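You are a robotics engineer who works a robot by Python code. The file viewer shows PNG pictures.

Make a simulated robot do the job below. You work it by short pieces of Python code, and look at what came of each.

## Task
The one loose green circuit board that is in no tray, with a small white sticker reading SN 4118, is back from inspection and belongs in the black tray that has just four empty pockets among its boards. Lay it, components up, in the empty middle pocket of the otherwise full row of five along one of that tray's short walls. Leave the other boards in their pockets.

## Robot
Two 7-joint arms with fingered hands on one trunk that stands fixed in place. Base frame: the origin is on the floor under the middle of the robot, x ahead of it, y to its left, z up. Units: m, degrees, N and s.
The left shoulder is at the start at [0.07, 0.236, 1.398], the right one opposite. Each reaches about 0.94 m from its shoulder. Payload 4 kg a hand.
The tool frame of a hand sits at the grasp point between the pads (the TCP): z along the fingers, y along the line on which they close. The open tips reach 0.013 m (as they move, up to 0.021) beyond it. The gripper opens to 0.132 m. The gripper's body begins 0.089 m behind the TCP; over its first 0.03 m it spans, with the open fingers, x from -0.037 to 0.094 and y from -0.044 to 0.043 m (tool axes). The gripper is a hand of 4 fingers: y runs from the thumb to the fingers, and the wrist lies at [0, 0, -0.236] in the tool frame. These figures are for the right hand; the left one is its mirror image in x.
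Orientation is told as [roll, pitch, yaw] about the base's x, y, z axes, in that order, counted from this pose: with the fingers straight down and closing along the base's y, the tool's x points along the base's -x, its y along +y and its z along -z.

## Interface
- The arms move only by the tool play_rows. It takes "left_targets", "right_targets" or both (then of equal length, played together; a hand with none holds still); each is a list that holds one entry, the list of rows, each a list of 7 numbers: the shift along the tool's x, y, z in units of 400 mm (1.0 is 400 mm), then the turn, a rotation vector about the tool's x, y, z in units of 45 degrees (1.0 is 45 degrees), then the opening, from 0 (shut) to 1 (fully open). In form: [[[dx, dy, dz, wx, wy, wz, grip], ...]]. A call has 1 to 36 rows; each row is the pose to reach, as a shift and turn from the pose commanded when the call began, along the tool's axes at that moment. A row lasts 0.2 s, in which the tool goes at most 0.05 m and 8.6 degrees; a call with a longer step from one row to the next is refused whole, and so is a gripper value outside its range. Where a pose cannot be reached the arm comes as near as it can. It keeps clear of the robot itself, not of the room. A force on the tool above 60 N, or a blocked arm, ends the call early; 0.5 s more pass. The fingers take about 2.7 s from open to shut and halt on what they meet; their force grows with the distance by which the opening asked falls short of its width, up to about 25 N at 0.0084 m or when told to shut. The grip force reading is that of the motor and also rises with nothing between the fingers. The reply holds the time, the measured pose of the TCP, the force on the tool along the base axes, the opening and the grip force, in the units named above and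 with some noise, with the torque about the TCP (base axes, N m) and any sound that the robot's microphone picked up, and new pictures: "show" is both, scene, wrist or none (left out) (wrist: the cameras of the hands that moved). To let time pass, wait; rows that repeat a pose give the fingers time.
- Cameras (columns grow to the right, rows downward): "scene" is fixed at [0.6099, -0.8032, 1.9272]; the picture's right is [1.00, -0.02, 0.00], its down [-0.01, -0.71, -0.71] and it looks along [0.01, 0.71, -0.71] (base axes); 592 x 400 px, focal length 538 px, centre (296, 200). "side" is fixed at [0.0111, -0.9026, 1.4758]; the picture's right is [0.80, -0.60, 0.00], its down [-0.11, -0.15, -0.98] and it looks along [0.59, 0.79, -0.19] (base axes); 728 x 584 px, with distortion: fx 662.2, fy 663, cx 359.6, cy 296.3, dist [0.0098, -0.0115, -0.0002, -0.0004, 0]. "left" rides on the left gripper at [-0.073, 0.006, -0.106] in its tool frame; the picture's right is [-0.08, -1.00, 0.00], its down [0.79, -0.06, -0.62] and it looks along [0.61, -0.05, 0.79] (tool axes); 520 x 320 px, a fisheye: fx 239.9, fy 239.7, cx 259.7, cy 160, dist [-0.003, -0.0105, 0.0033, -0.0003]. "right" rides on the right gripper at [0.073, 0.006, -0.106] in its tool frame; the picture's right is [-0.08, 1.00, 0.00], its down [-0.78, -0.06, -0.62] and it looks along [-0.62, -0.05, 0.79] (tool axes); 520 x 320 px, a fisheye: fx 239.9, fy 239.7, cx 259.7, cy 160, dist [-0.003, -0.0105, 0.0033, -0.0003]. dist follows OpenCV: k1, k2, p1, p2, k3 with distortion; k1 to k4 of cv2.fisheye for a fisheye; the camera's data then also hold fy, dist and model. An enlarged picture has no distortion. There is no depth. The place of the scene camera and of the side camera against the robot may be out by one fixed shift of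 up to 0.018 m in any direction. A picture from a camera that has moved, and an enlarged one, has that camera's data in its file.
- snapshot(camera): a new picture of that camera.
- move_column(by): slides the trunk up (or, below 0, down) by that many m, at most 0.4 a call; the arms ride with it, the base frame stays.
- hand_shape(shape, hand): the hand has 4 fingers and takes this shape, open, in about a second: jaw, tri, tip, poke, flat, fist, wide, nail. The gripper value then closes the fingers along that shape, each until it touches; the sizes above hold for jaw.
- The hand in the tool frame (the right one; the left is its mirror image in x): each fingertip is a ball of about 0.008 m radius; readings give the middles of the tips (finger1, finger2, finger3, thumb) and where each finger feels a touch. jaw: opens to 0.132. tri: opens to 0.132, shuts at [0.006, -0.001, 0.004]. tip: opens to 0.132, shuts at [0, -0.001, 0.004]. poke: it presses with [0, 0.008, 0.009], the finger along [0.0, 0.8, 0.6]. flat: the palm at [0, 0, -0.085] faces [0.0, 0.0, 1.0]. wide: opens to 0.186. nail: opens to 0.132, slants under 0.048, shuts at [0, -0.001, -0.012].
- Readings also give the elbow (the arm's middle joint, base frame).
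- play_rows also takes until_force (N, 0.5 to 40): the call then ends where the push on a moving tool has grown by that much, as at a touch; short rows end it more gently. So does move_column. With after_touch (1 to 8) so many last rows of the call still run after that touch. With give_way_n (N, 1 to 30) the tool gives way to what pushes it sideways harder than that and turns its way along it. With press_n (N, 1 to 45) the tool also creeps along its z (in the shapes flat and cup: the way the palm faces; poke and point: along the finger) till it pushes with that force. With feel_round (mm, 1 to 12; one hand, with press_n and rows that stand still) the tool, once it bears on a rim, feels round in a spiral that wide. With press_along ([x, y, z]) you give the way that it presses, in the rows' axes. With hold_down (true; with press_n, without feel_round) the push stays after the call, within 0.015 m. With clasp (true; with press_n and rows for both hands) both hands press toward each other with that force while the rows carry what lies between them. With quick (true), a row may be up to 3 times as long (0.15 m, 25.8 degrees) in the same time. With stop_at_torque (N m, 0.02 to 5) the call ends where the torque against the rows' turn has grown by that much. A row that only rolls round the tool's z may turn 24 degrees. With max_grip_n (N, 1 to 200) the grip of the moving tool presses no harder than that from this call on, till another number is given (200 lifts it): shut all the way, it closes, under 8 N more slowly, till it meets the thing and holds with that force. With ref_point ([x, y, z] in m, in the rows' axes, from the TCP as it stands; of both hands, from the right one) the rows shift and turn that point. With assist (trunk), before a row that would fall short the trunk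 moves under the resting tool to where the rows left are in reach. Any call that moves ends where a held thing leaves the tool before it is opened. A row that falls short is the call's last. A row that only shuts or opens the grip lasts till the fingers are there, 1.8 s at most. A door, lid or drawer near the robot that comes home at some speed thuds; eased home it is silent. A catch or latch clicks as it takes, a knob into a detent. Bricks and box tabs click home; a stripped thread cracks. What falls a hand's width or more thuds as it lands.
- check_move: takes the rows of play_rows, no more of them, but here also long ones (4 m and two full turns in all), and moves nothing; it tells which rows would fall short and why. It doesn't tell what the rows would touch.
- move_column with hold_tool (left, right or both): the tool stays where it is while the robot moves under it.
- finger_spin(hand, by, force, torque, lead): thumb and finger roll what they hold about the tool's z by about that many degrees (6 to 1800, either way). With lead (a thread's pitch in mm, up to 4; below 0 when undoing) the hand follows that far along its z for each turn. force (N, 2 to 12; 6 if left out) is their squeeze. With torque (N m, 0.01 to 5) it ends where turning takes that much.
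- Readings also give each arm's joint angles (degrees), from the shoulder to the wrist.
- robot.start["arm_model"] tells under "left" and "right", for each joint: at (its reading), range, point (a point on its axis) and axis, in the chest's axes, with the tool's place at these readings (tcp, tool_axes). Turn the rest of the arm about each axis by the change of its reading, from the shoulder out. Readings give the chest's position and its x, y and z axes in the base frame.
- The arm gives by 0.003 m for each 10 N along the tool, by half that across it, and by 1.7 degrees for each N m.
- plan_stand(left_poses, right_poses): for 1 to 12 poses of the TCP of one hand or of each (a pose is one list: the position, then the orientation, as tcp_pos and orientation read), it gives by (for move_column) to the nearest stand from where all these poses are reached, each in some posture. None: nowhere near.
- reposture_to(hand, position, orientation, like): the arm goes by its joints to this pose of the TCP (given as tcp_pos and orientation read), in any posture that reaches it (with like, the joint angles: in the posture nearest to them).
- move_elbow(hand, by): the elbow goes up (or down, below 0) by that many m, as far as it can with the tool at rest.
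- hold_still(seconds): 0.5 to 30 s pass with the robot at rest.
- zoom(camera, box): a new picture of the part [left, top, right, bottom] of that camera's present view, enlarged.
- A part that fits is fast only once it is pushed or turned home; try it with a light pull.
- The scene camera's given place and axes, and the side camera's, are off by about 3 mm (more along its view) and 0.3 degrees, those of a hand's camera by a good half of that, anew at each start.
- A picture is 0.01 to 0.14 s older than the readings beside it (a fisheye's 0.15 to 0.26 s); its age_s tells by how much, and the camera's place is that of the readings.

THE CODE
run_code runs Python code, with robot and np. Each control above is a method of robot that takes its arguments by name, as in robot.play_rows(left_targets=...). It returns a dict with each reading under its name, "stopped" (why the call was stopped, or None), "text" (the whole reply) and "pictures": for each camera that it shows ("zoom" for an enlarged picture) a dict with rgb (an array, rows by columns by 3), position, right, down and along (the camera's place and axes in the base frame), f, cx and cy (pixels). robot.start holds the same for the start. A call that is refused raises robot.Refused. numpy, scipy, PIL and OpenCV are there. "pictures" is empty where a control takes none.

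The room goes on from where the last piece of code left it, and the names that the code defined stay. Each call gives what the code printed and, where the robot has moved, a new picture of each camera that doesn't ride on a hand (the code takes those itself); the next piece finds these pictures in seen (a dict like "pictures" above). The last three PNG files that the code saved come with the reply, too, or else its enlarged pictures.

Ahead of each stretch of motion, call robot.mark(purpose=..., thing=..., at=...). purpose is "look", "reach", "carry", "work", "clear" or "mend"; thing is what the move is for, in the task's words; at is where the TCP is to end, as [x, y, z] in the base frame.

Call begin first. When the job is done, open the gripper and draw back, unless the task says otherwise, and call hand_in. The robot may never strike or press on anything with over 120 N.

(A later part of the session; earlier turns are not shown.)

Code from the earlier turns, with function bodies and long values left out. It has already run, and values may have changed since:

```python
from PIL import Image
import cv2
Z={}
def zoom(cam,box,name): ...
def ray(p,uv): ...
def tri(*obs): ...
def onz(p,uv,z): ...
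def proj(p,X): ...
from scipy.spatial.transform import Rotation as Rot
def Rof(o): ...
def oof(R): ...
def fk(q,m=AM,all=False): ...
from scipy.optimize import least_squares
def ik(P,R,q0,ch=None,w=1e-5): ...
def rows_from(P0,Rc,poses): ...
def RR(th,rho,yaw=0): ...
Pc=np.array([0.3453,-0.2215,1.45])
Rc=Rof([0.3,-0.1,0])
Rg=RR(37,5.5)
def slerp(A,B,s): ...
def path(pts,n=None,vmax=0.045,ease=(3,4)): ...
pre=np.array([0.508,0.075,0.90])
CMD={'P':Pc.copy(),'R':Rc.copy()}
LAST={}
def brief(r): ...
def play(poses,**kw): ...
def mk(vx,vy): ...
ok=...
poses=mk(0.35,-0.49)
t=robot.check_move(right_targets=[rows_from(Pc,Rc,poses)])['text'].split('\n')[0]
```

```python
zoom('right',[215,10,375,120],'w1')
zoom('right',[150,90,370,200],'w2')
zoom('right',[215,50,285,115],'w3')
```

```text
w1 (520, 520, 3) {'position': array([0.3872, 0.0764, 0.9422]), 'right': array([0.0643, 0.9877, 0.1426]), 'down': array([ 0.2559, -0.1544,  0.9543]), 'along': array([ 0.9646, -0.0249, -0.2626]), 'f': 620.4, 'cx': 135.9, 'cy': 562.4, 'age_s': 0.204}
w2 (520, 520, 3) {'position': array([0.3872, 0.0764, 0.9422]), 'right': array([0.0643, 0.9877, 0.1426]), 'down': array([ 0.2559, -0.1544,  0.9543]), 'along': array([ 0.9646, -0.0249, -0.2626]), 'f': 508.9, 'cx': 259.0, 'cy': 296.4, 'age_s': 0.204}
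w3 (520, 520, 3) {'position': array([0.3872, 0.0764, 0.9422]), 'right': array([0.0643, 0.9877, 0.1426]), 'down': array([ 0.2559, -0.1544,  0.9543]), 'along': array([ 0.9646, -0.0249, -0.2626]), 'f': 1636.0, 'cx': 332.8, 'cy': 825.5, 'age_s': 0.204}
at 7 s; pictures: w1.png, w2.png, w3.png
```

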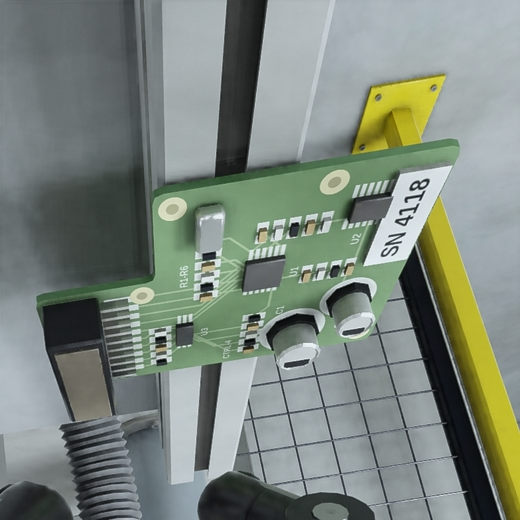

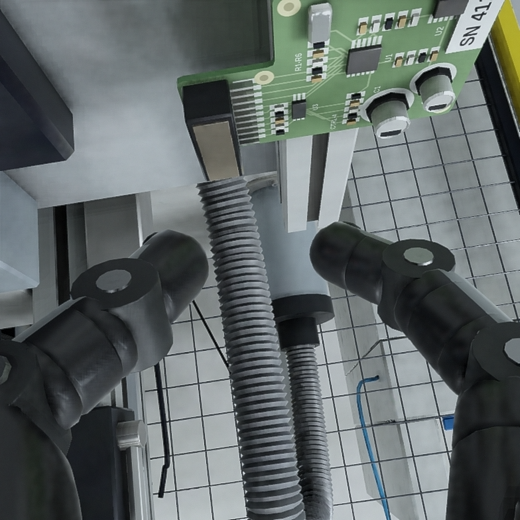

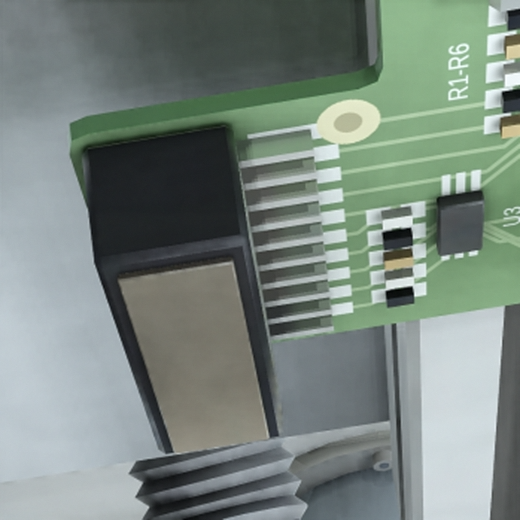

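```python
names=['hL','hBL','hC','cap1','cap2','conTL','conTR','conBR','conBL']
F=dict(hTR=((394,103),(335,190)),hL=((191,162),(208,270)),hBL=((184,256),(257,315)),hC=((274,275),(339,300)),cap1=((369,141),(348,196)),cap2=((331,104),(298,190)),conTL=((263,284),(354,280)),conTR=((388,280),(449,246)),conBR=((388,309),(466,259)),conBL=((263,312),(369,294)))
M={n:tri((Z['f'],a),(Z['b'],b))[0] for n,(a,b) in F.items()}
obs={'hL':('w1',(335,182)),'hBL':('w1',(173,209)),'hC':('w3',(349,122)),'cap1':('w1',(296,356)),'cap2':('w1',(355,323)),'conBL':('w3',(118,277)),'conTL':('w3',(233,262)),'conTR':('w3',(268,437)),'conBR':('w3',(172,452))}
c0=np.mean([M[n] for n in M],axis=0)
def res(x):
    Rr=Rot.from_euler('z',x[3]).as_matrix();out=[]
    for n,(k,uv) in obs.items():
        X=Rr@(M[n]-c0)+c0+x[:3];o,d=ray(Z[k],uv);v=X-o;out+=list(v-d*(v@d))
    return np.array(out)*1000
s=least_squares(res,np.zeros(4));print(s.x[:3],np.degrees(s.x[3]),res(s.x).reshape(-1,3).round(2))
dz=s.x[2]
zb=0.8446+dz
for n,uv in [('con base near',(83,150)),('con base far',(231,125)),('board corner top',(70,141)),('inner',(378,82))]:
    print(n,onz(Z['w3'],uv,zb))
# connector body top edge, on the plane x of its base
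xb=onz(Z['w3'],(231,125),zb)[0]
def onx(p,uv,x):
    o,d=ray(p,uv);return o+d*(x-o[0])/d[0]
for uv in [(95,262),(246,236),(104,270),(240,250),(118,277),(233,262),(240,166),(315,157)]: print(uv,onx(Z['w3'],uv,xb))
for n in obs: print(n,onz(Z[obs[n][0]],obs[n][1],M[n][2]+dz),M[n])
r=robot.snapshot(camera='right');brief(r) if 'right_tcp_pos' in r else print(r.keys())
r=LAST['r'];Pm=np.array(r['right_tcp_pos']);Rm=Rof(r['right_orientation'])
def intool(p,uv,xt):
    o,d=ray(p,uv);o=Rm.T@(o-Pm);d=Rm.T@d;return o+d*(xt-o[0])/d[0]
for n,uv,xt in [('f ball',(342,254),0),('t ball',(176,264),0),('f hub',(419,257),0.011),('f hub L',(383,258),0.011),('f hub R',(455,258),0.011),('t hub',(114,280),0.011),('t hub L',(71,287),0.011),('t hub R',(157,272),0.011),('f nail',(345,222),0),('t nail',(150,235),0)]:
    X=intool(Z['w2'],uv,xt);print(n,X,'base rel',Rm@X)
```

```text
[-0.0023 -0.0046  0.0089] 0.0902658716596824 [[-0.29 -0.05 -0.32]
 [-0.01 -0.19 -0.04]
 [-0.18  0.61 -0.18]
 [ 0.3  -0.32  0.33]
 [ 0.17 -0.06  0.22]
 [-0.1   0.5  -0.23]
 [-0.16 -0.8  -0.2 ]
 [ 0.05 -0.12  0.09]
 [ 0.22  0.42  0.32]]
con base near [0.4982 0.0618 0.8535]
con base far [0.4982 0.0738 0.8535]
board corner top [0.4969 0.061  0.8535]
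inner [0.4961 0.0857 0.8535]
(95, 262) [0.4982 0.0616 0.8639]
(246, 236) [0.4982 0.0736 0.8638]
(104, 270) [0.4982 0.0623 0.8647]
(240, 250) [0.4982 0.073  0.8649]
(118, 277) [0.4982 0.0633 0.8655]
(233, 262) [0.4982 0.0723 0.8659]
(240, 166) [0.4982 0.074  0.8574]
(315, 157) [0.4982 0.0799 0.8577]
hL [0.479  0.1193 0.8533] [0.4807 0.1238 0.8444]
hBL [0.4786 0.09   0.8536] [0.4808 0.0945 0.8447]
hC [0.5003 0.0832 0.8534] [0.5021 0.0884 0.8445]
cap1 [0.5202 0.1182 0.8616] [0.5233 0.1226 0.8527]
cap2 [0.5111 0.1299 0.8613] [0.5139 0.1346 0.8524]
conBL [0.4993 0.0632 0.8647] [0.5011 0.0683 0.8559]
conTL [0.499  0.0723 0.8653] [0.5008 0.0762 0.8564]
conTR [0.5272 0.0722 0.8653] [0.5296 0.0766 0.8564]
conBR [0.5269 0.0629 0.8654] [0.5299 0.0679 0.8565]
dict_keys(['stopped', 'text', 'taken', 'pictures'])
f ball [0.     0.0218 0.0022] base rel [0.0014 0.0219 0.0004]
t ball [ 0.     -0.0205  0.0025] base rel [ 0.0015 -0.0202 -0.004 ]
f hub [ 0.011   0.035  -0.0172] base rel [-0.019   0.0342  0.0104]
f hub L [ 0.011   0.0277 -0.0167] base rel [-0.0188  0.0269  0.0094]
f hub R [ 0.011   0.042  -0.0184] base rel [-0.0197  0.0411  0.0121]
t hub [ 0.011  -0.029  -0.0185] base rel [-0.02   -0.0296  0.0053]
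t hub L [ 0.011  -0.0378 -0.02  ] base rel [-0.0209 -0.0385  0.0057]
t hub R [ 0.011  -0.0201 -0.0165] base rel [-0.0188 -0.0206  0.0046]
f nail [0.     0.0247 0.0179] base rel [ 0.0108  0.0259 -0.0118]
t nail [ 0.     -0.0298  0.018 ] base rel [ 0.0108 -0.0284 -0.0172]
at 7 s; pictures: none, as the robot has not moved
```

```python
def mark_tips(name,r,scale=1):
    p=Z[name];im=np.ascontiguousarray(np.asarray(p['rgb']).astype('uint8'))
    im=cv2.resize(im,None,fx=scale,fy=scale,interpolation=cv2.INTER_CUBIC)
    im=np.clip(255*(im/255.)**0.6,0,255).astype('uint8')
    Pm=np.array(r['right_tcp_pos']);Rm=Rof(r['right_orientation'])
    for t in r['right_fingertips']:
        X=Pm+Rm@np.array(t);uv=proj(p,X);d=(X-p['position'])@p['along']
        print(name,np.round(t,4),X,uv)
        cv2.circle(im,(int(uv[0]*scale*16),int(uv[1]*scale*16)),int(0.008*p['f']/d*scale*16),(255,0,0),1,cv2.LINE_AA,4)
    Image.fromarray(im).save(name+'.png')
zoom('scene',[225,222,285,264],'c2');mark_tips('c2',LAST['r'],2)
zoom('right',[195,110,325,170],'w4');mark_tips('w4',LAST['r'],2)
```

```text
c2 (400, 592, 3) {'position': array([ 0.6099, -0.8032,  1.9272]), 'right': array([ 0.9998, -0.0196,  0.    ]), 'down': array([-0.0139, -0.7076, -0.7065]), 'along': array([ 0.0138,  0.7064, -0.7077]), 'f': 5122.3, 'cx': 686.5, 'cy': -209.5, 'age_s': 0.068}
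c2 [ 0.0227  0.103  -0.0123] [0.4827 0.1766 0.9071] [ 155.7554 -103.5979]
c2 [-0.0002  0.0206  0.0066] [0.5122 0.0946 0.8979] [252.6959 141.6219]
c2 [-0.0231  0.1001 -0.0089] [0.5214 0.1712 0.9315] [ 290.3743 -153.582 ]
c2 [ 0.0007 -0.0225  0.0045] [0.5101 0.0516 0.8948] [238.6737 274.2955]
w4 (520, 520, 3) {'position': array([0.3872, 0.0764, 0.9422]), 'right': array([0.0643, 0.9877, 0.1426]), 'down': array([ 0.2559, -0.1544,  0.9543]), 'along': array([ 0.9646, -0.0249, -0.2626]), 'f': 921.9, 'cx': 258.6, 'cy': 340.3, 'age_s': 0.204}
w4 [ 0.0227  0.103  -0.0123] [0.4827 0.1766 0.9071] [1191.4555  111.6932]
w4 [-0.0002  0.0206  0.0066] [0.5122 0.0946 0.8979] [396.289 248.342]
w4 [-0.0231  0.1001 -0.0089] [0.5214 0.1712 0.9315] [973.7138 407.9279]
w4 [ 0.0007 -0.0225  0.0045] [0.5101 0.0516 0.8948] [ 94.937  270.8215]
at 7 s; pictures: c2.png, w4.png
```

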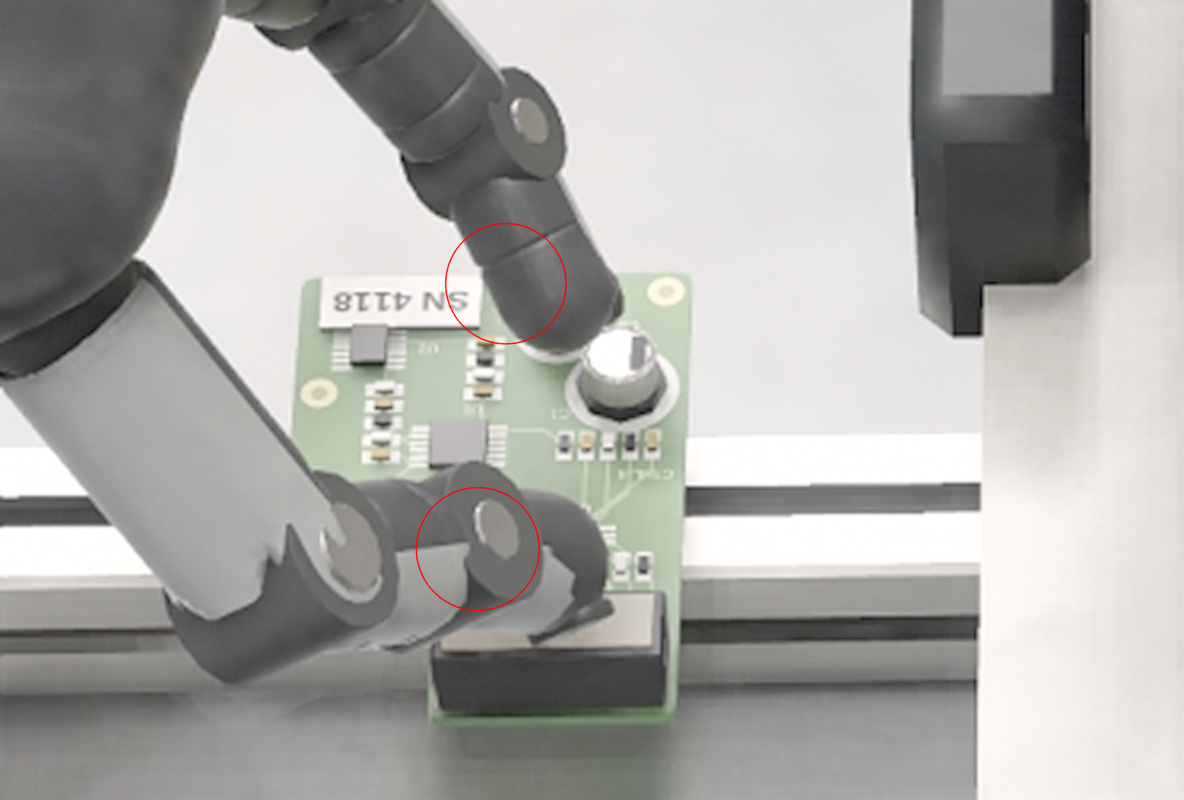

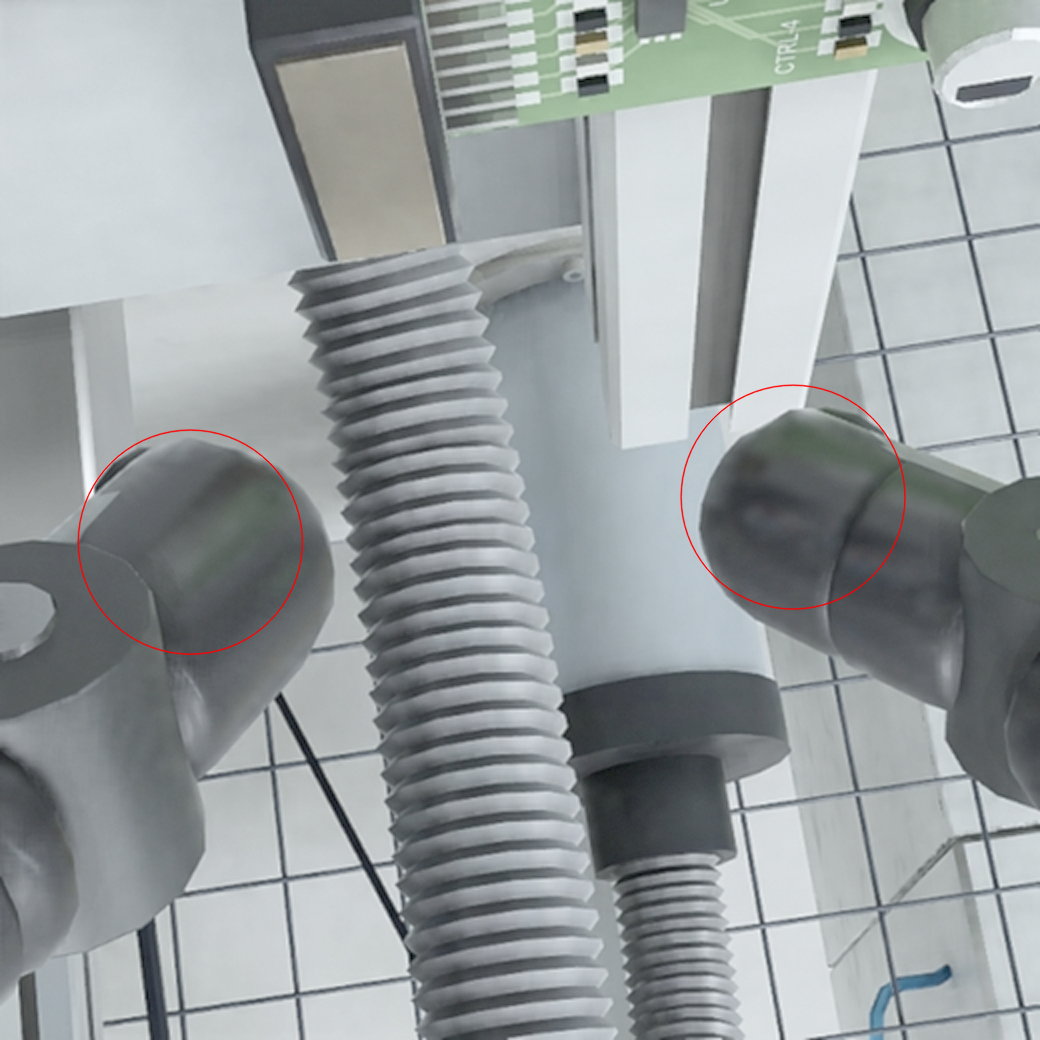

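```python
def camoff(p,uvs,Xs):
    v=[]
    for uv,X in zip(uvs,Xs):
        o,d=ray(p,uv);w=X-o;v.append(w-d*(w@d))
    return np.mean(v,axis=0),np.array(v)
def shifted(p,off):
    q=dict(p);q['position']=np.array(p['position'])+off;return q
tipsN=[Pm+Rm@np.array(t) for t in ([0,0.0205,0.0055],[0,-0.0222,0.0045])]
offS,v=camoff(Z['c2'],[(555/2,290/2),(544/2,553/2)],tipsN);print(offS,v)
offW,v=camoff(Z['w4'],[(811/2,521/2),(219/2,557/2)],tipsN);print(offW,v)
B={}
for n,(k,uv) in obs.items():
    X,e=tri((shifted(Z[k],offW),uv),(shifted(Z['f'],offS),F[n][0]));B[n]=X;print(n,X,np.round(e,4))
print('connector top centre',np.mean([B[n] for n in ('conBL','conTL','conTR','conBR')],axis=0))
offW_tool=Rm.T@offW;print(offW_tool)
```

```text
[-0.0077  0.0006  0.0012] [[-0.0073  0.0006  0.0012]
 [-0.008   0.0005  0.0011]]
[-0.0004 -0.0013 -0.0011] [[-0.0003 -0.001  -0.0015]
 [-0.0005 -0.0015 -0.0007]]
hL [0.4753 0.1159 0.8547] [0.0009 0.0009]
hBL [0.4754 0.0876 0.8543] [0.001 0.001]
hC [0.4964 0.0812 0.8544] [0.0008 0.0008]
cap1 [0.5174 0.1156 0.8614] [0.0008 0.0008]
cap2 [0.508  0.127  0.8615] [0.0006 0.0006]
conBL [0.4955 0.0616 0.8652] [0.0009 0.0009]
conTL [0.4953 0.0702 0.8654] [0.0013 0.0013]
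conTR [0.5236 0.0703 0.8654] [0.0009 0.0009]
conBR [0.5238 0.0615 0.8654] [0.0006 0.0006]
connector top centre [0.5096 0.0659 0.8654]
[ 0.0009 -0.0014  0.0005]
at 7 s; pictures: none, as the robot has not moved
```

```python
mid_t=np.array([0,-0.001,0.0047])
goal=np.array([0.5115,0.0659,0.8636])-Rg@mid_t
print(goal)
err=CMD['P']-Pm
G=goal+err
P0=CMD['P'].copy()
poses=[]
for sxy,sz,g in [(0.4,0.15,0.19),(0.8,0.38,0.18),(1,0.62,0.17),(1,0.82,0.16),(1,0.94,0.16),(1,1,0.16)]:
    poses.append((P0+(G-P0)*np.array([sxy,sxy,sz]),Rg,g))
robot.mark(purpose="reach",thing="loose green circuit board SN 4118",at=[float(x) for x in goal])
r=play(poses)
zoom('right',[205,90,315,170],'w5');mark_tips('w5',r,2)
zoom('scene',[225,226,285,268],'c3');mark_tips('c3',r,2)
zoom('side',[215,495,285,550],'s3');mark_tips('s3',r,1)
```

```text
[0.5087 0.0665 0.8674]
t 9.0
stopped None
right_tcp_pos [0.5081, 0.068, 0.8664]
right_orientation [6.9, -36.8, -4.2]
right_wrist_force [0.2, -0.4, 0.5]
right_wrist_torque [-0.02, -0.02, 0.0]
right_gripper_width 0.0207
right_grip_force 0.0
right_fingertips [[0.0227, 0.103, -0.0123], [-0.0001, 0.0192, 0.0061], [-0.023, 0.0991, -0.0088], [0.0001, -0.0193, 0.004]]
right_joint angles [47.6, 12.9, -92.2, 91.0, -30.6, -70.8, 35.5]
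chest position [0.0033, 0.0009, 1.3991]
  > right_elbow: [0.3267, -0.2828, 1.1638]
  > right joints allow a turn about the tool's z of: [230.0, -280.0]
w5 (520, 520, 3) {'position': array([0.3869, 0.0691, 0.908 ]), 'right': array([0.0635, 0.9877, 0.143 ]), 'down': array([ 0.2561, -0.1546,  0.9542]), 'along': array([ 0.9646, -0.0239, -0.2628]), 'f': 1081.4, 'cx': 258.4, 'cy': 402.4, 'age_s': 0.215}
w5 [ 0.0227  0.103  -0.0123] [0.4827 0.1709 0.8725] [1364.7625  128.9789]
w5 [-0.0001  0.0192  0.0061] [0.5119 0.0876 0.8635] [420.9189 292.8485]
w5 [-0.023   0.0991 -0.0088] [0.5213 0.1646 0.8967] [1098.8602  475.9894]
w5 [ 0.0001 -0.0193  0.004 ] [0.5104 0.0491 0.8613] [105.9866 321.7602]
c3 (400, 592, 3) {'position': array([ 0.6099, -0.8032,  1.9272]), 'right': array([ 0.9998, -0.0196,  0.    ]), 'down': array([-0.0139, -0.7076, -0.7065]), 'along': array([ 0.0138,  0.7064, -0.7077]), 'f': 5122.3, 'cx': 686.5, 'cy': -247.6, 'age_s': 0.079}
c3 [ 0.0227  0.103  -0.0123] [0.4827 0.1709 0.8725] [163.4594 -41.5382]
c3 [-0.0001  0.0192  0.0061] [0.5119 0.0876 0.8635] [258.1131 207.1916]
c3 [-0.023   0.0991 -0.0088] [0.5213 0.1646 0.8967] [296.1281 -86.3315]
c3 [ 0.0001 -0.0193  0.004 ] [0.5104 0.0491 0.8613] [247.3307 324.5395]
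s3 (581, 728, 3) {'position': array([ 0.0111, -0.9026,  1.4758]), 'right': array([ 0.8, -0.6,  0. ]), 'down': array([-0.1143, -0.1523, -0.9817]), 'along': array([ 0.589 ,  0.7853, -0.1904]), 'f': 6890.1, 'cx': 1502.6, 'cy': -2057.7, 'age_s': 0.048}
s3 [ 0.0227  0.103  -0.0123] [0.4827 0.1709 0.8725] [14.5859 32.6302]
s3 [-0.0001  0.0192  0.0061] [0.5119 0.0876 0.8635] [381.4866 219.9998]
s3 [-0.023   0.0991 -0.0088] [0.5213 0.1646 0.8967] [ 221.4921 -139.6522]
s3 [ 0.0001 -0.0193  0.004 ] [0.5104 0.0491 0.8613] [482.152  328.6978]
at 9 s; pictures: scene, side, w5.png, c3.png, s3.png
```

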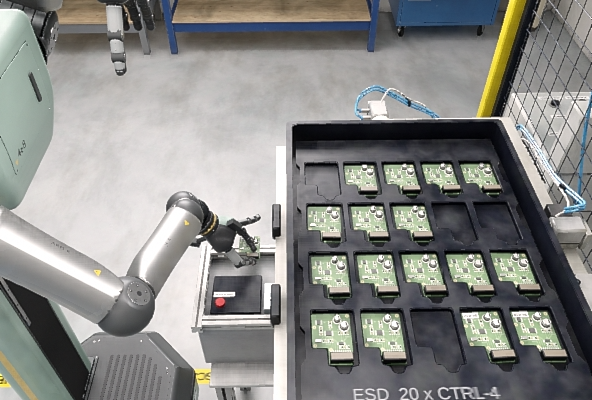

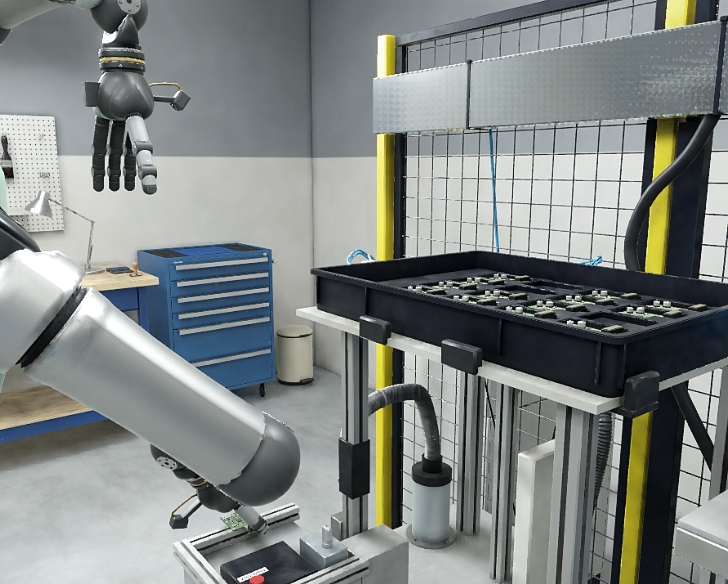

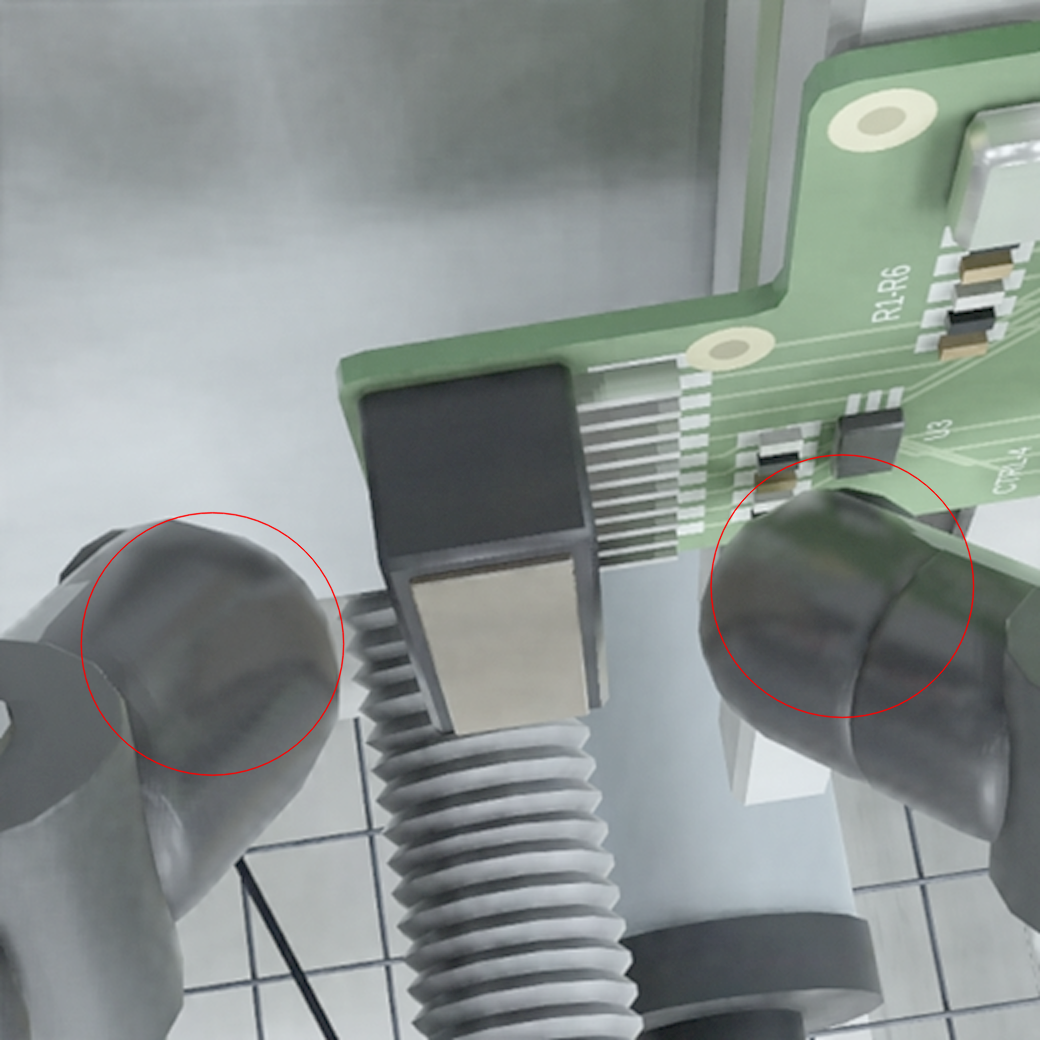

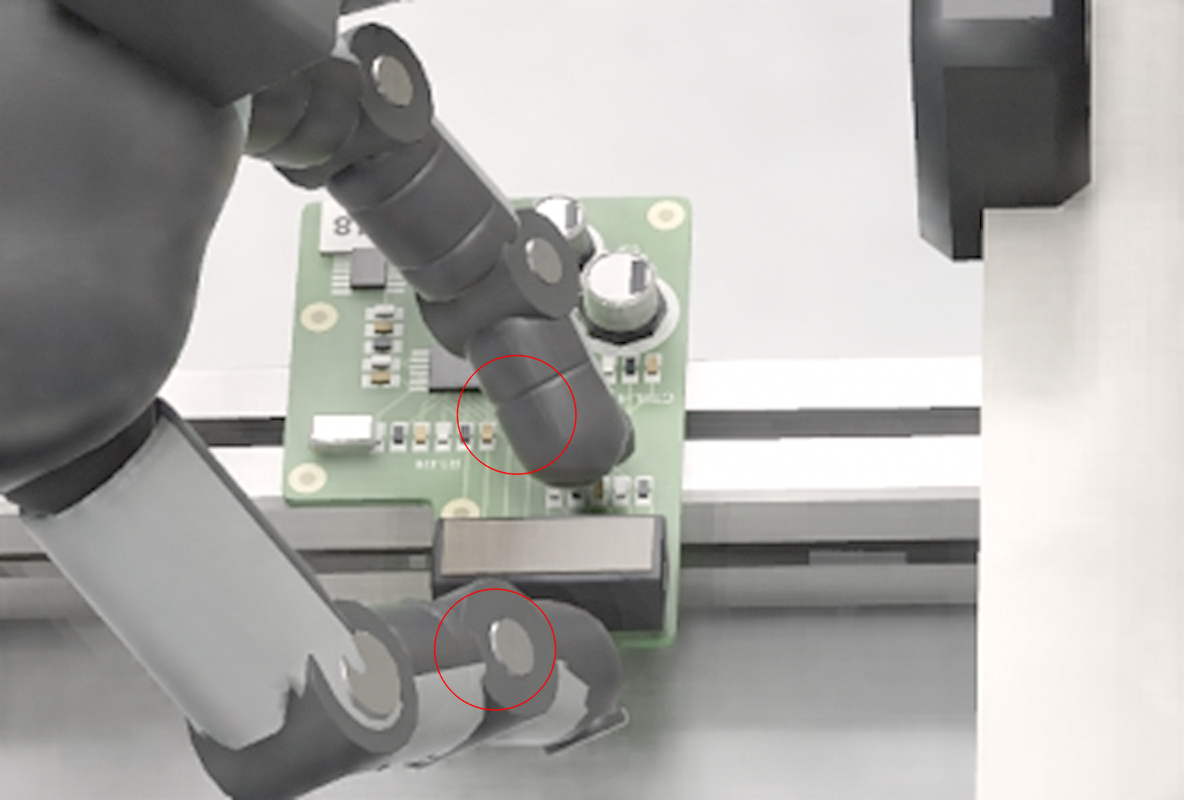

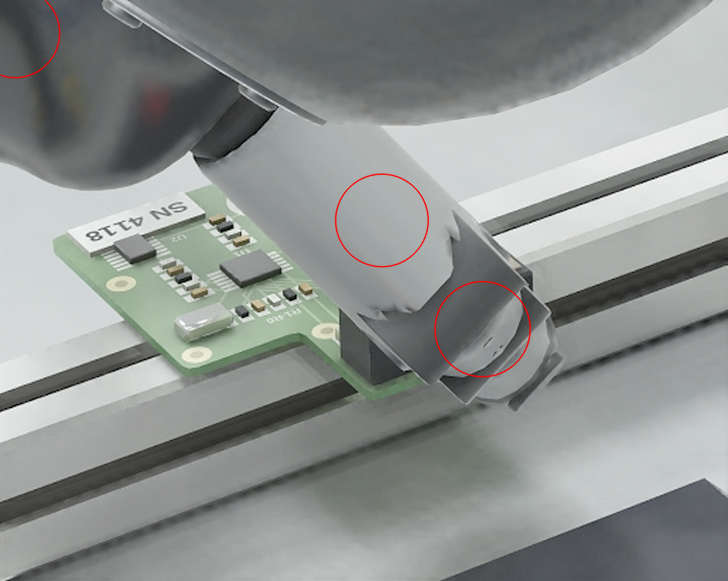

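```python
W5=shifted(Z['w5'],offW);C3=shifted(Z['c3'],offS)
for n,a,b in [('conBL',(413,584),(441,574)),('conTL',(573,559),(443,520)),('conTR',(587,712),(653,517)),('conBR',(456,734),(653,571)),('hC',(729,348),(461,512)),('hBL',(882,120),(307,478)),
  ('finger r8',(831,621),(568,427)),('thumb r8',(208,652),(561,660)),('finger r7.3',(820,610),(572,432)),('thumb r7.3',(219,641),(566,655))]:
    X,e=tri((W5,np.array(a)/2),(C3,np.array(b)/2));print(n,X,np.round(e,4))
zoom('scene',[243,238,263,266],'c4')
Image.open('c4.png').crop((150,0,450,400)).resize((900,1200),Image.LANCZOS).point(lambda v:int(255*(v/255)**0.6)).save('c4b.png')
```

```text
conBL [0.4952 0.0613 0.8642] [0.0001 0.0001]
conTL [0.495  0.0701 0.8644] [0.0001 0.0001]
conTR [0.523  0.0701 0.8643] [0.0002 0.0002]
conBR [0.5233 0.0612 0.8642] [0. 0.]
hC [0.4963 0.0806 0.8532] [0.0002 0.0002]
hBL [0.4752 0.0869 0.8534] [0.0001 0.0001]
finger r8 [0.5112 0.0854 0.8648] [0.0003 0.0003]
thumb r8 [0.5111 0.048  0.8609] [0.0008 0.0008]
finger r7.3 [0.5117 0.0851 0.8639] [0.0004 0.0004]
thumb r7.3 [0.5116 0.0489 0.8603] [0.0011 0.0011]
c4 (400, 592, 3) {'position': array([ 0.6099, -0.8032,  1.9272]), 'right': array([ 0.9998, -0.0196,  0.    ]), 'down': array([-0.0139, -0.7076, -0.7065]), 'along': array([ 0.0138,  0.7064, -0.7077]), 'f': 7683.5, 'cx': 910.3, 'cy': -542.9, 'age_s': 0.079}
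at 9 s; pictures: c4.png, c4b.png
```

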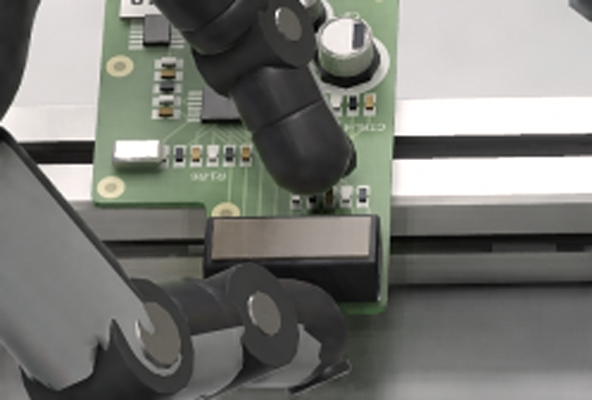

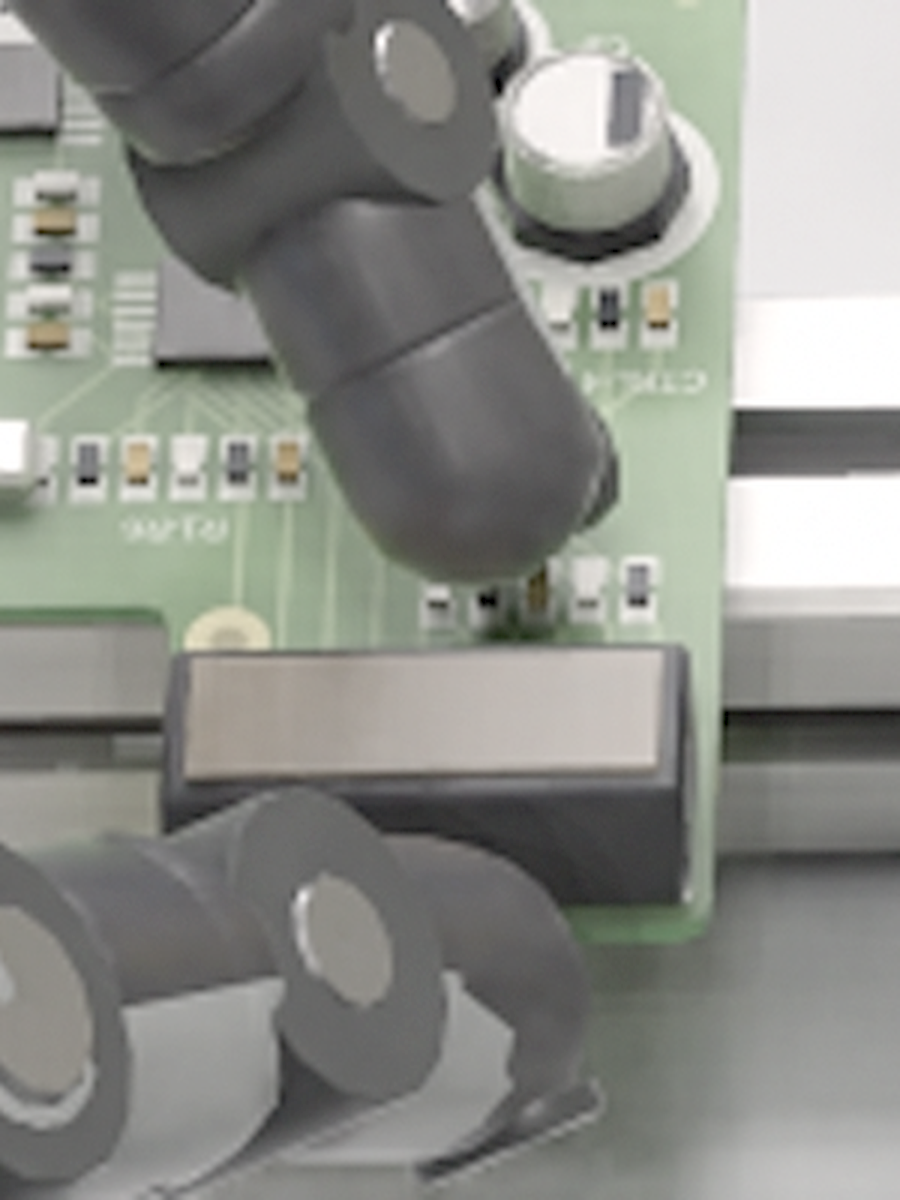

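```python
Rg2=RR(37,4.6)
G=CMD['P']+np.array([0,-0.0009,-0.0013])
robot.mark(purpose="reach",thing="loose green circuit board SN 4118",at=[0.508,0.067,0.865])
r=play([(G,Rg2,0.16),(G,Rg2,0.13),(G,Rg2,0.0),(G,Rg2,0.0)],max_grip_n=12)
zoom('right',[205,70,345,180],'w6');mark_tips('w6',r,2)
zoom('scene',[225,226,285,268],'c5');mark_tips('c5',r,2)
```

```text
t 10.6
stopped None
right_tcp_pos [0.5084, 0.0672, 0.8653]
right_orientation [5.6, -36.8, -3.4]
right_wrist_force [-0.8, -0.7, 0.2]
right_wrist_torque [0.02, 0.0, -0.03]
right_gripper_width 0.0075
right_grip_force 6.6
right_fingertips [[0.0232, 0.0942, -0.0047], [0.0002, 0.0042, 0.0021], [-0.0226, 0.0984, -0.0079], [0.0003, -0.01, 0.0011]]
right_joint angles [47.2, 12.4, -91.7, 90.3, -31.5, -71.4, 35.2]
chest position [0.0034, 0.0009, 1.3991]
  > right_mean force: [0.08, 0.05, 0.52]
  > right_elbow: [0.324, -0.281, 1.1642]
  > right joints allow a turn about the tool's z of: [230.0, -280.0]
w6 (520, 520, 3) {'position': array([0.3865, 0.0699, 0.9056]), 'right': array([0.0635, 0.9902, 0.1247]), 'down': array([ 0.2559, -0.1369,  0.957 ]), 'along': array([ 0.9646, -0.0289, -0.2621]), 'f': 818.0, 'cx': 199.4, 'cy': 393.2, 'age_s': 0.216}
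w6 [ 0.0232  0.0942 -0.0047] [0.4871 0.1619 0.8625] [912.6308 175.7191]
w6 [0.0002 0.0042 0.0021] [0.5095 0.0715 0.8638] [226.0061 338.1719]
w6 [-0.0226  0.0984 -0.0079] [0.5218 0.1637 0.8928] [822.6584 452.7398]
w6 [ 0.0003 -0.01    0.0011] [0.5088 0.0573 0.8635] [136.4903 347.0357]
c5 (400, 592, 3) {'position': array([ 0.6099, -0.8032,  1.9272]), 'right': array([ 0.9998, -0.0196,  0.    ]), 'down': array([-0.0139, -0.7076, -0.7065]), 'along': array([ 0.0138,  0.7064, -0.7077]), 'f': 5122.3, 'cx': 686.5, 'cy': -247.6, 'age_s': 0.08}
c5 [ 0.0232  0.0942 -0.0047] [0.4871 0.1619 0.8625] [180.1939   6.0622]
c5 [0.0002 0.0042 0.0021] [0.5095 0.0715 0.8638] [246.8049 252.656 ]
c5 [-0.0226  0.0984 -0.0079] [0.5218 0.1637 0.8928] [298.6631 -74.3914]
c5 [ 0.0003 -0.01    0.0011] [0.5088 0.0573 0.8635] [242.0879 295.1873]
at 11 s; pictures: scene, side, w6.png, c5.png
```

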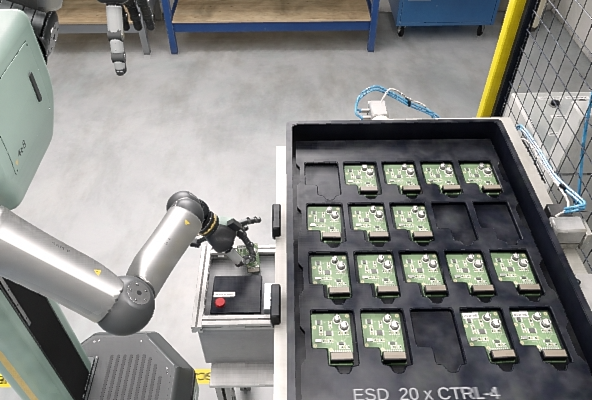

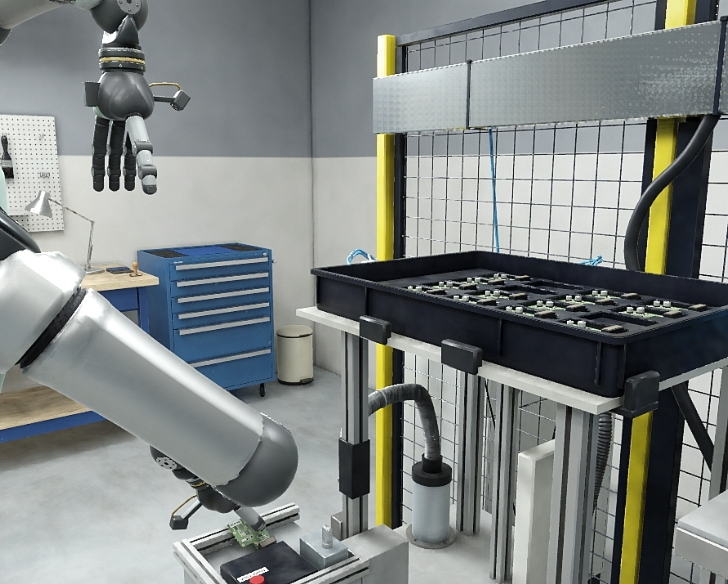

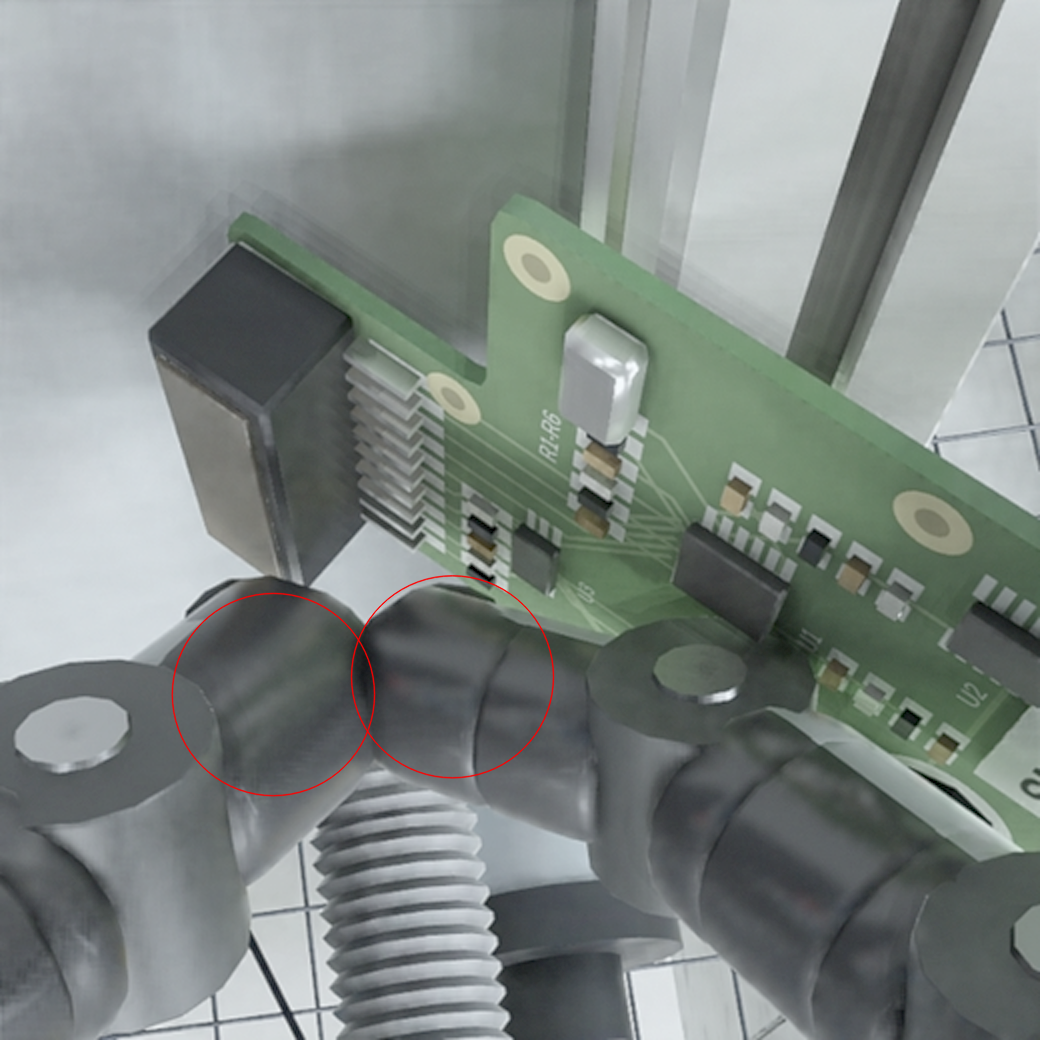

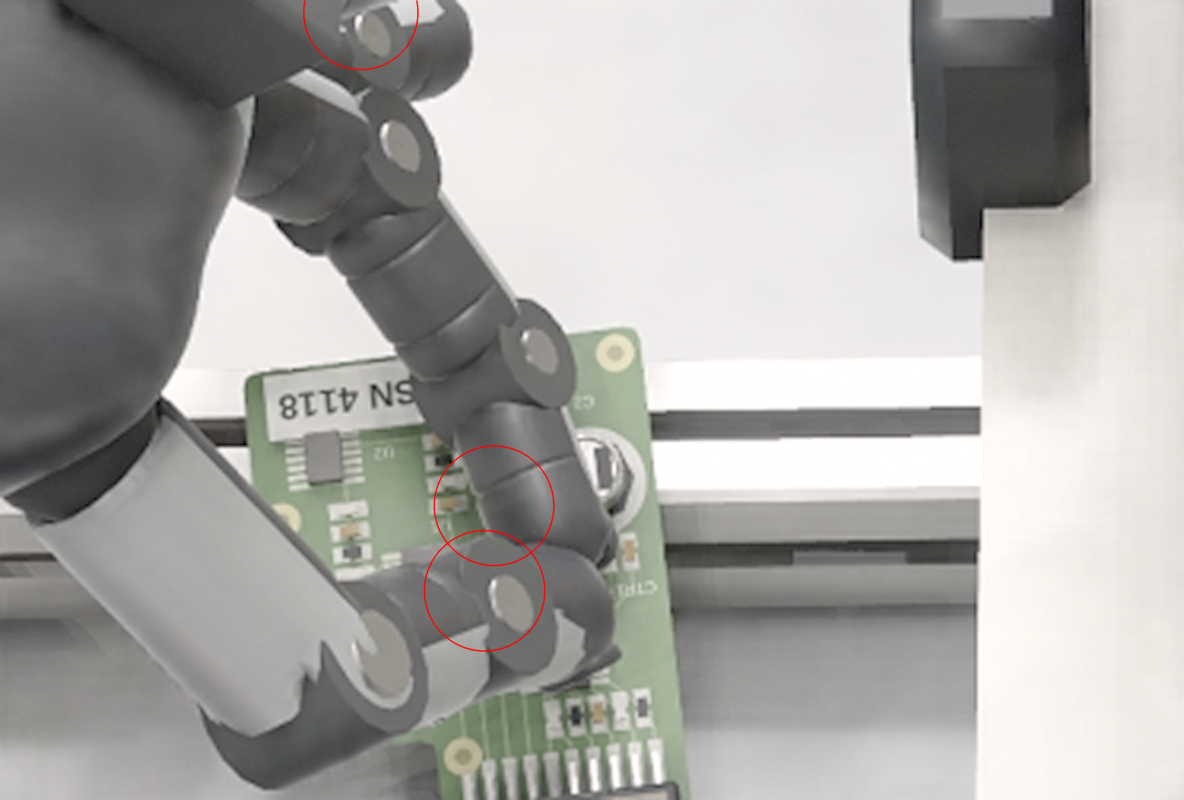

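```python
print(LAST['r']['text'])
zoom('side',[210,505,300,575],'s4')
zoom('scene',[220,232,285,290],'c6')
r=robot.snapshot(camera='right');Image.fromarray(r['pictures']['right']['rgb']).resize((1040,640),Image.LANCZOS).save('w.png')
```

```text
t: 10.6
left_tcp_pos: [0.3298, 0.0693, 1.4508]
left_orientation: [0.1, 0.0, 0.0]
left_wrist_force: [0.2, -0.2, -0.6]
left_mean force: [0.18, -0.09, 0.19]
left_wrist_torque: [-0.01, -0.02, 0.01]
left_gripper_width: 0.1318
left_grip_force: 0.0
left_shape: jaw
left_fingertips: [[-0.023, 0.0735, 0.0052], [0.0, 0.0739, 0.0061], [0.0231, 0.074, 0.0056], [0.0001, -0.0759, 0.0045]]
left_joint angles: [158.6, 22.4, -100.3, 111.2, -83.7, 64.9, -93.6]
left_elbow: [0.1965, 0.3372, 1.7037]
right_tcp_pos: [0.5084, 0.0672, 0.8653]
right_orientation: [5.6, -36.8, -3.4]
right_wrist_force: [-0.8, -0.7, 0.2]
right_mean force: [0.08, 0.05, 0.52]
right_wrist_torque: [0.02, 0.0, -0.03]
right_gripper_width: 0.0075
right_grip_force: 6.6
right_shape: tip
right_fingertips: [[0.0232, 0.0942, -0.0047], [0.0002, 0.0042, 0.0021], [-0.0226, 0.0984, -0.0079], [0.0003, -0.01, 0.0011]]
right_joint angles: [47.2, 12.4, -91.7, 90.3, -31.5, -71.4, 35.2]
right_elbow: [0.324, -0.281, 1.1642]
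right joints allow a turn about the tool's z of: [230.0, -280.0]
trunk travel left (down, up): [-0.878, 0.062]
chest position: [0.0034, 0.0009, 1.3991]
chest axes: [[1.0, 0.0, -0.0028], [0.0, 1.0, -0.0004], [0.0028, 0.0004, 1.0]]
s4 (581, 728, 3) {'position': array([ 0.0111, -0.9026,  1.4758]), 'right': array([ 0.8, -0.6,  0. ]), 'down': array([-0.1143, -0.1523, -0.9817]), 'along': array([ 0.589 ,  0.7853, -0.1904]), 'f': 5359.7, 'cx': 1209.1, 'cy': -1677.1, 'age_s': 0.049}
c6 (400, 592, 3) {'position': array([ 0.6099, -0.8032,  1.9272]), 'right': array([ 0.9998, -0.0196,  0.    ]), 'down': array([-0.0139, -0.7076, -0.7065]), 'along': array([ 0.0138,  0.7064, -0.7077]), 'f': 3709.3, 'cx': 596.0, 'cy': -220.7, 'age_s': 0.08}
at 11 s; pictures: s4.png, c6.png, w.png
```

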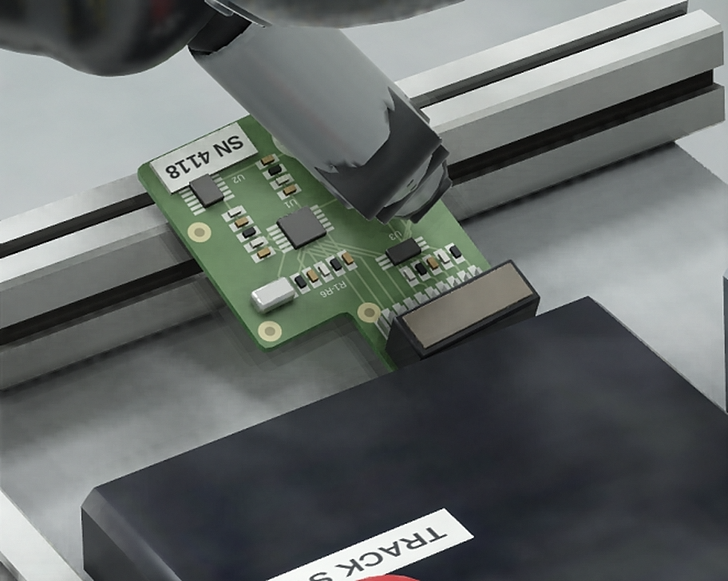

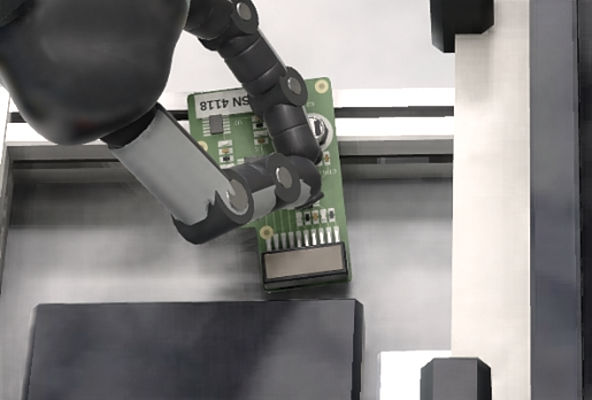

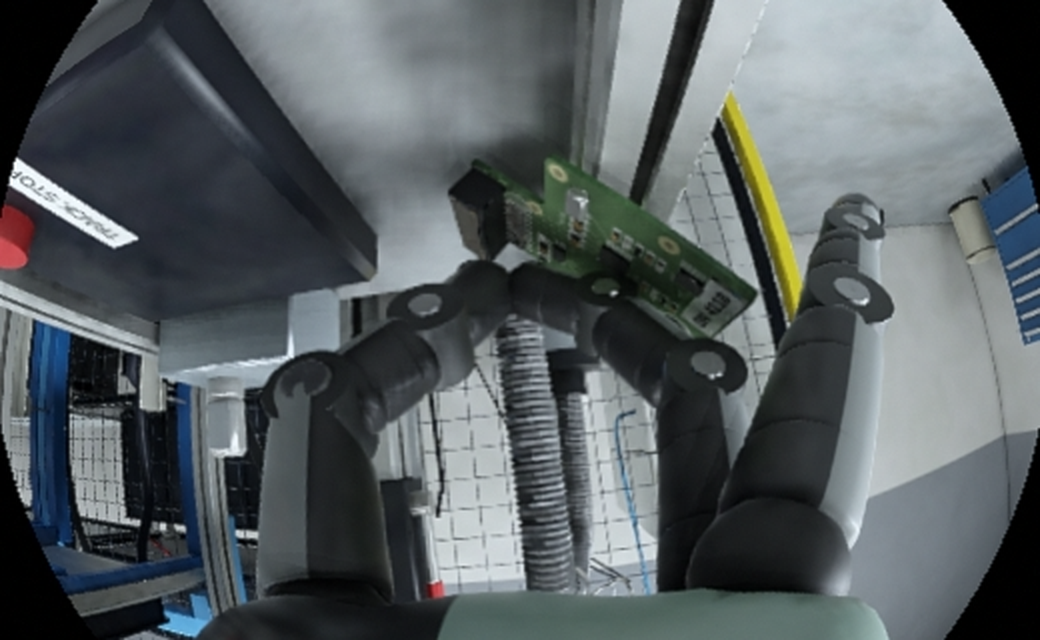

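```python
robot.mark(purpose="mend",thing="loose green circuit board SN 4118",at=[0.508,0.067,0.865])
r=robot.hold_still(seconds=0.5);LAST['r']=r;brief(r)
zoom('side',[210,505,300,575],'s4')
zoom('scene',[220,232,285,290],'c6')
zoom('right',[150,10,350,160],'w7')
```

```text
t 11.3
stopped None
right_tcp_pos [0.5082, 0.0672, 0.8658]
right_orientation [5.6, -36.8, -3.4]
right_wrist_force [-1.0, -0.7, 1.2]
right_wrist_torque [0.01, 0.02, 0.0]
right_gripper_width 0.0
right_grip_force 5.6
right_fingertips [[0.0226, 0.1017, -0.0127], [0.0002, 0.0054, 0.0059], [-0.023, 0.1018, -0.0123], [0.0004, -0.0097, 0.0042]]
right_joint angles [47.2, 12.4, -91.7, 90.3, -31.5, -71.5, 35.2]
chest position [0.0032, 0.0008, 1.3992]
  > right_mean force: [-0.35, -0.11, 0.59]
  > right_elbow: [0.324, -0.281, 1.1642]
s4 (581, 728, 3) {'position': array([ 0.0111, -0.9026,  1.4758]), 'right': array([ 0.8, -0.6,  0. ]), 'down': array([-0.1143, -0.1523, -0.9817]), 'along': array([ 0.589 ,  0.7853, -0.1904]), 'f': 5359.7, 'cx': 1209.1, 'cy': -1677.1, 'age_s': 0.092}
c6 (400, 592, 3) {'position': array([ 0.6099, -0.8032,  1.9272]), 'right': array([ 0.9998, -0.0196,  0.    ]), 'down': array([-0.0139, -0.7076, -0.7065]), 'along': array([ 0.0138,  0.7064, -0.7077]), 'f': 3709.3, 'cx': 596.0, 'cy': -220.7, 'age_s': 0.056}
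w7 (520, 520, 3) {'position': array([0.3864, 0.0698, 0.9058]), 'right': array([0.0633, 0.9902, 0.1251]), 'down': array([ 0.2558, -0.1373,  0.957 ]), 'along': array([ 0.9646, -0.0286, -0.262 ]), 'f': 496.6, 'cx': 289.1, 'cy': 457.7, 'age_s': 0.193}
at 11 s; pictures: scene, side, s4.png, c6.png, w7.png
```

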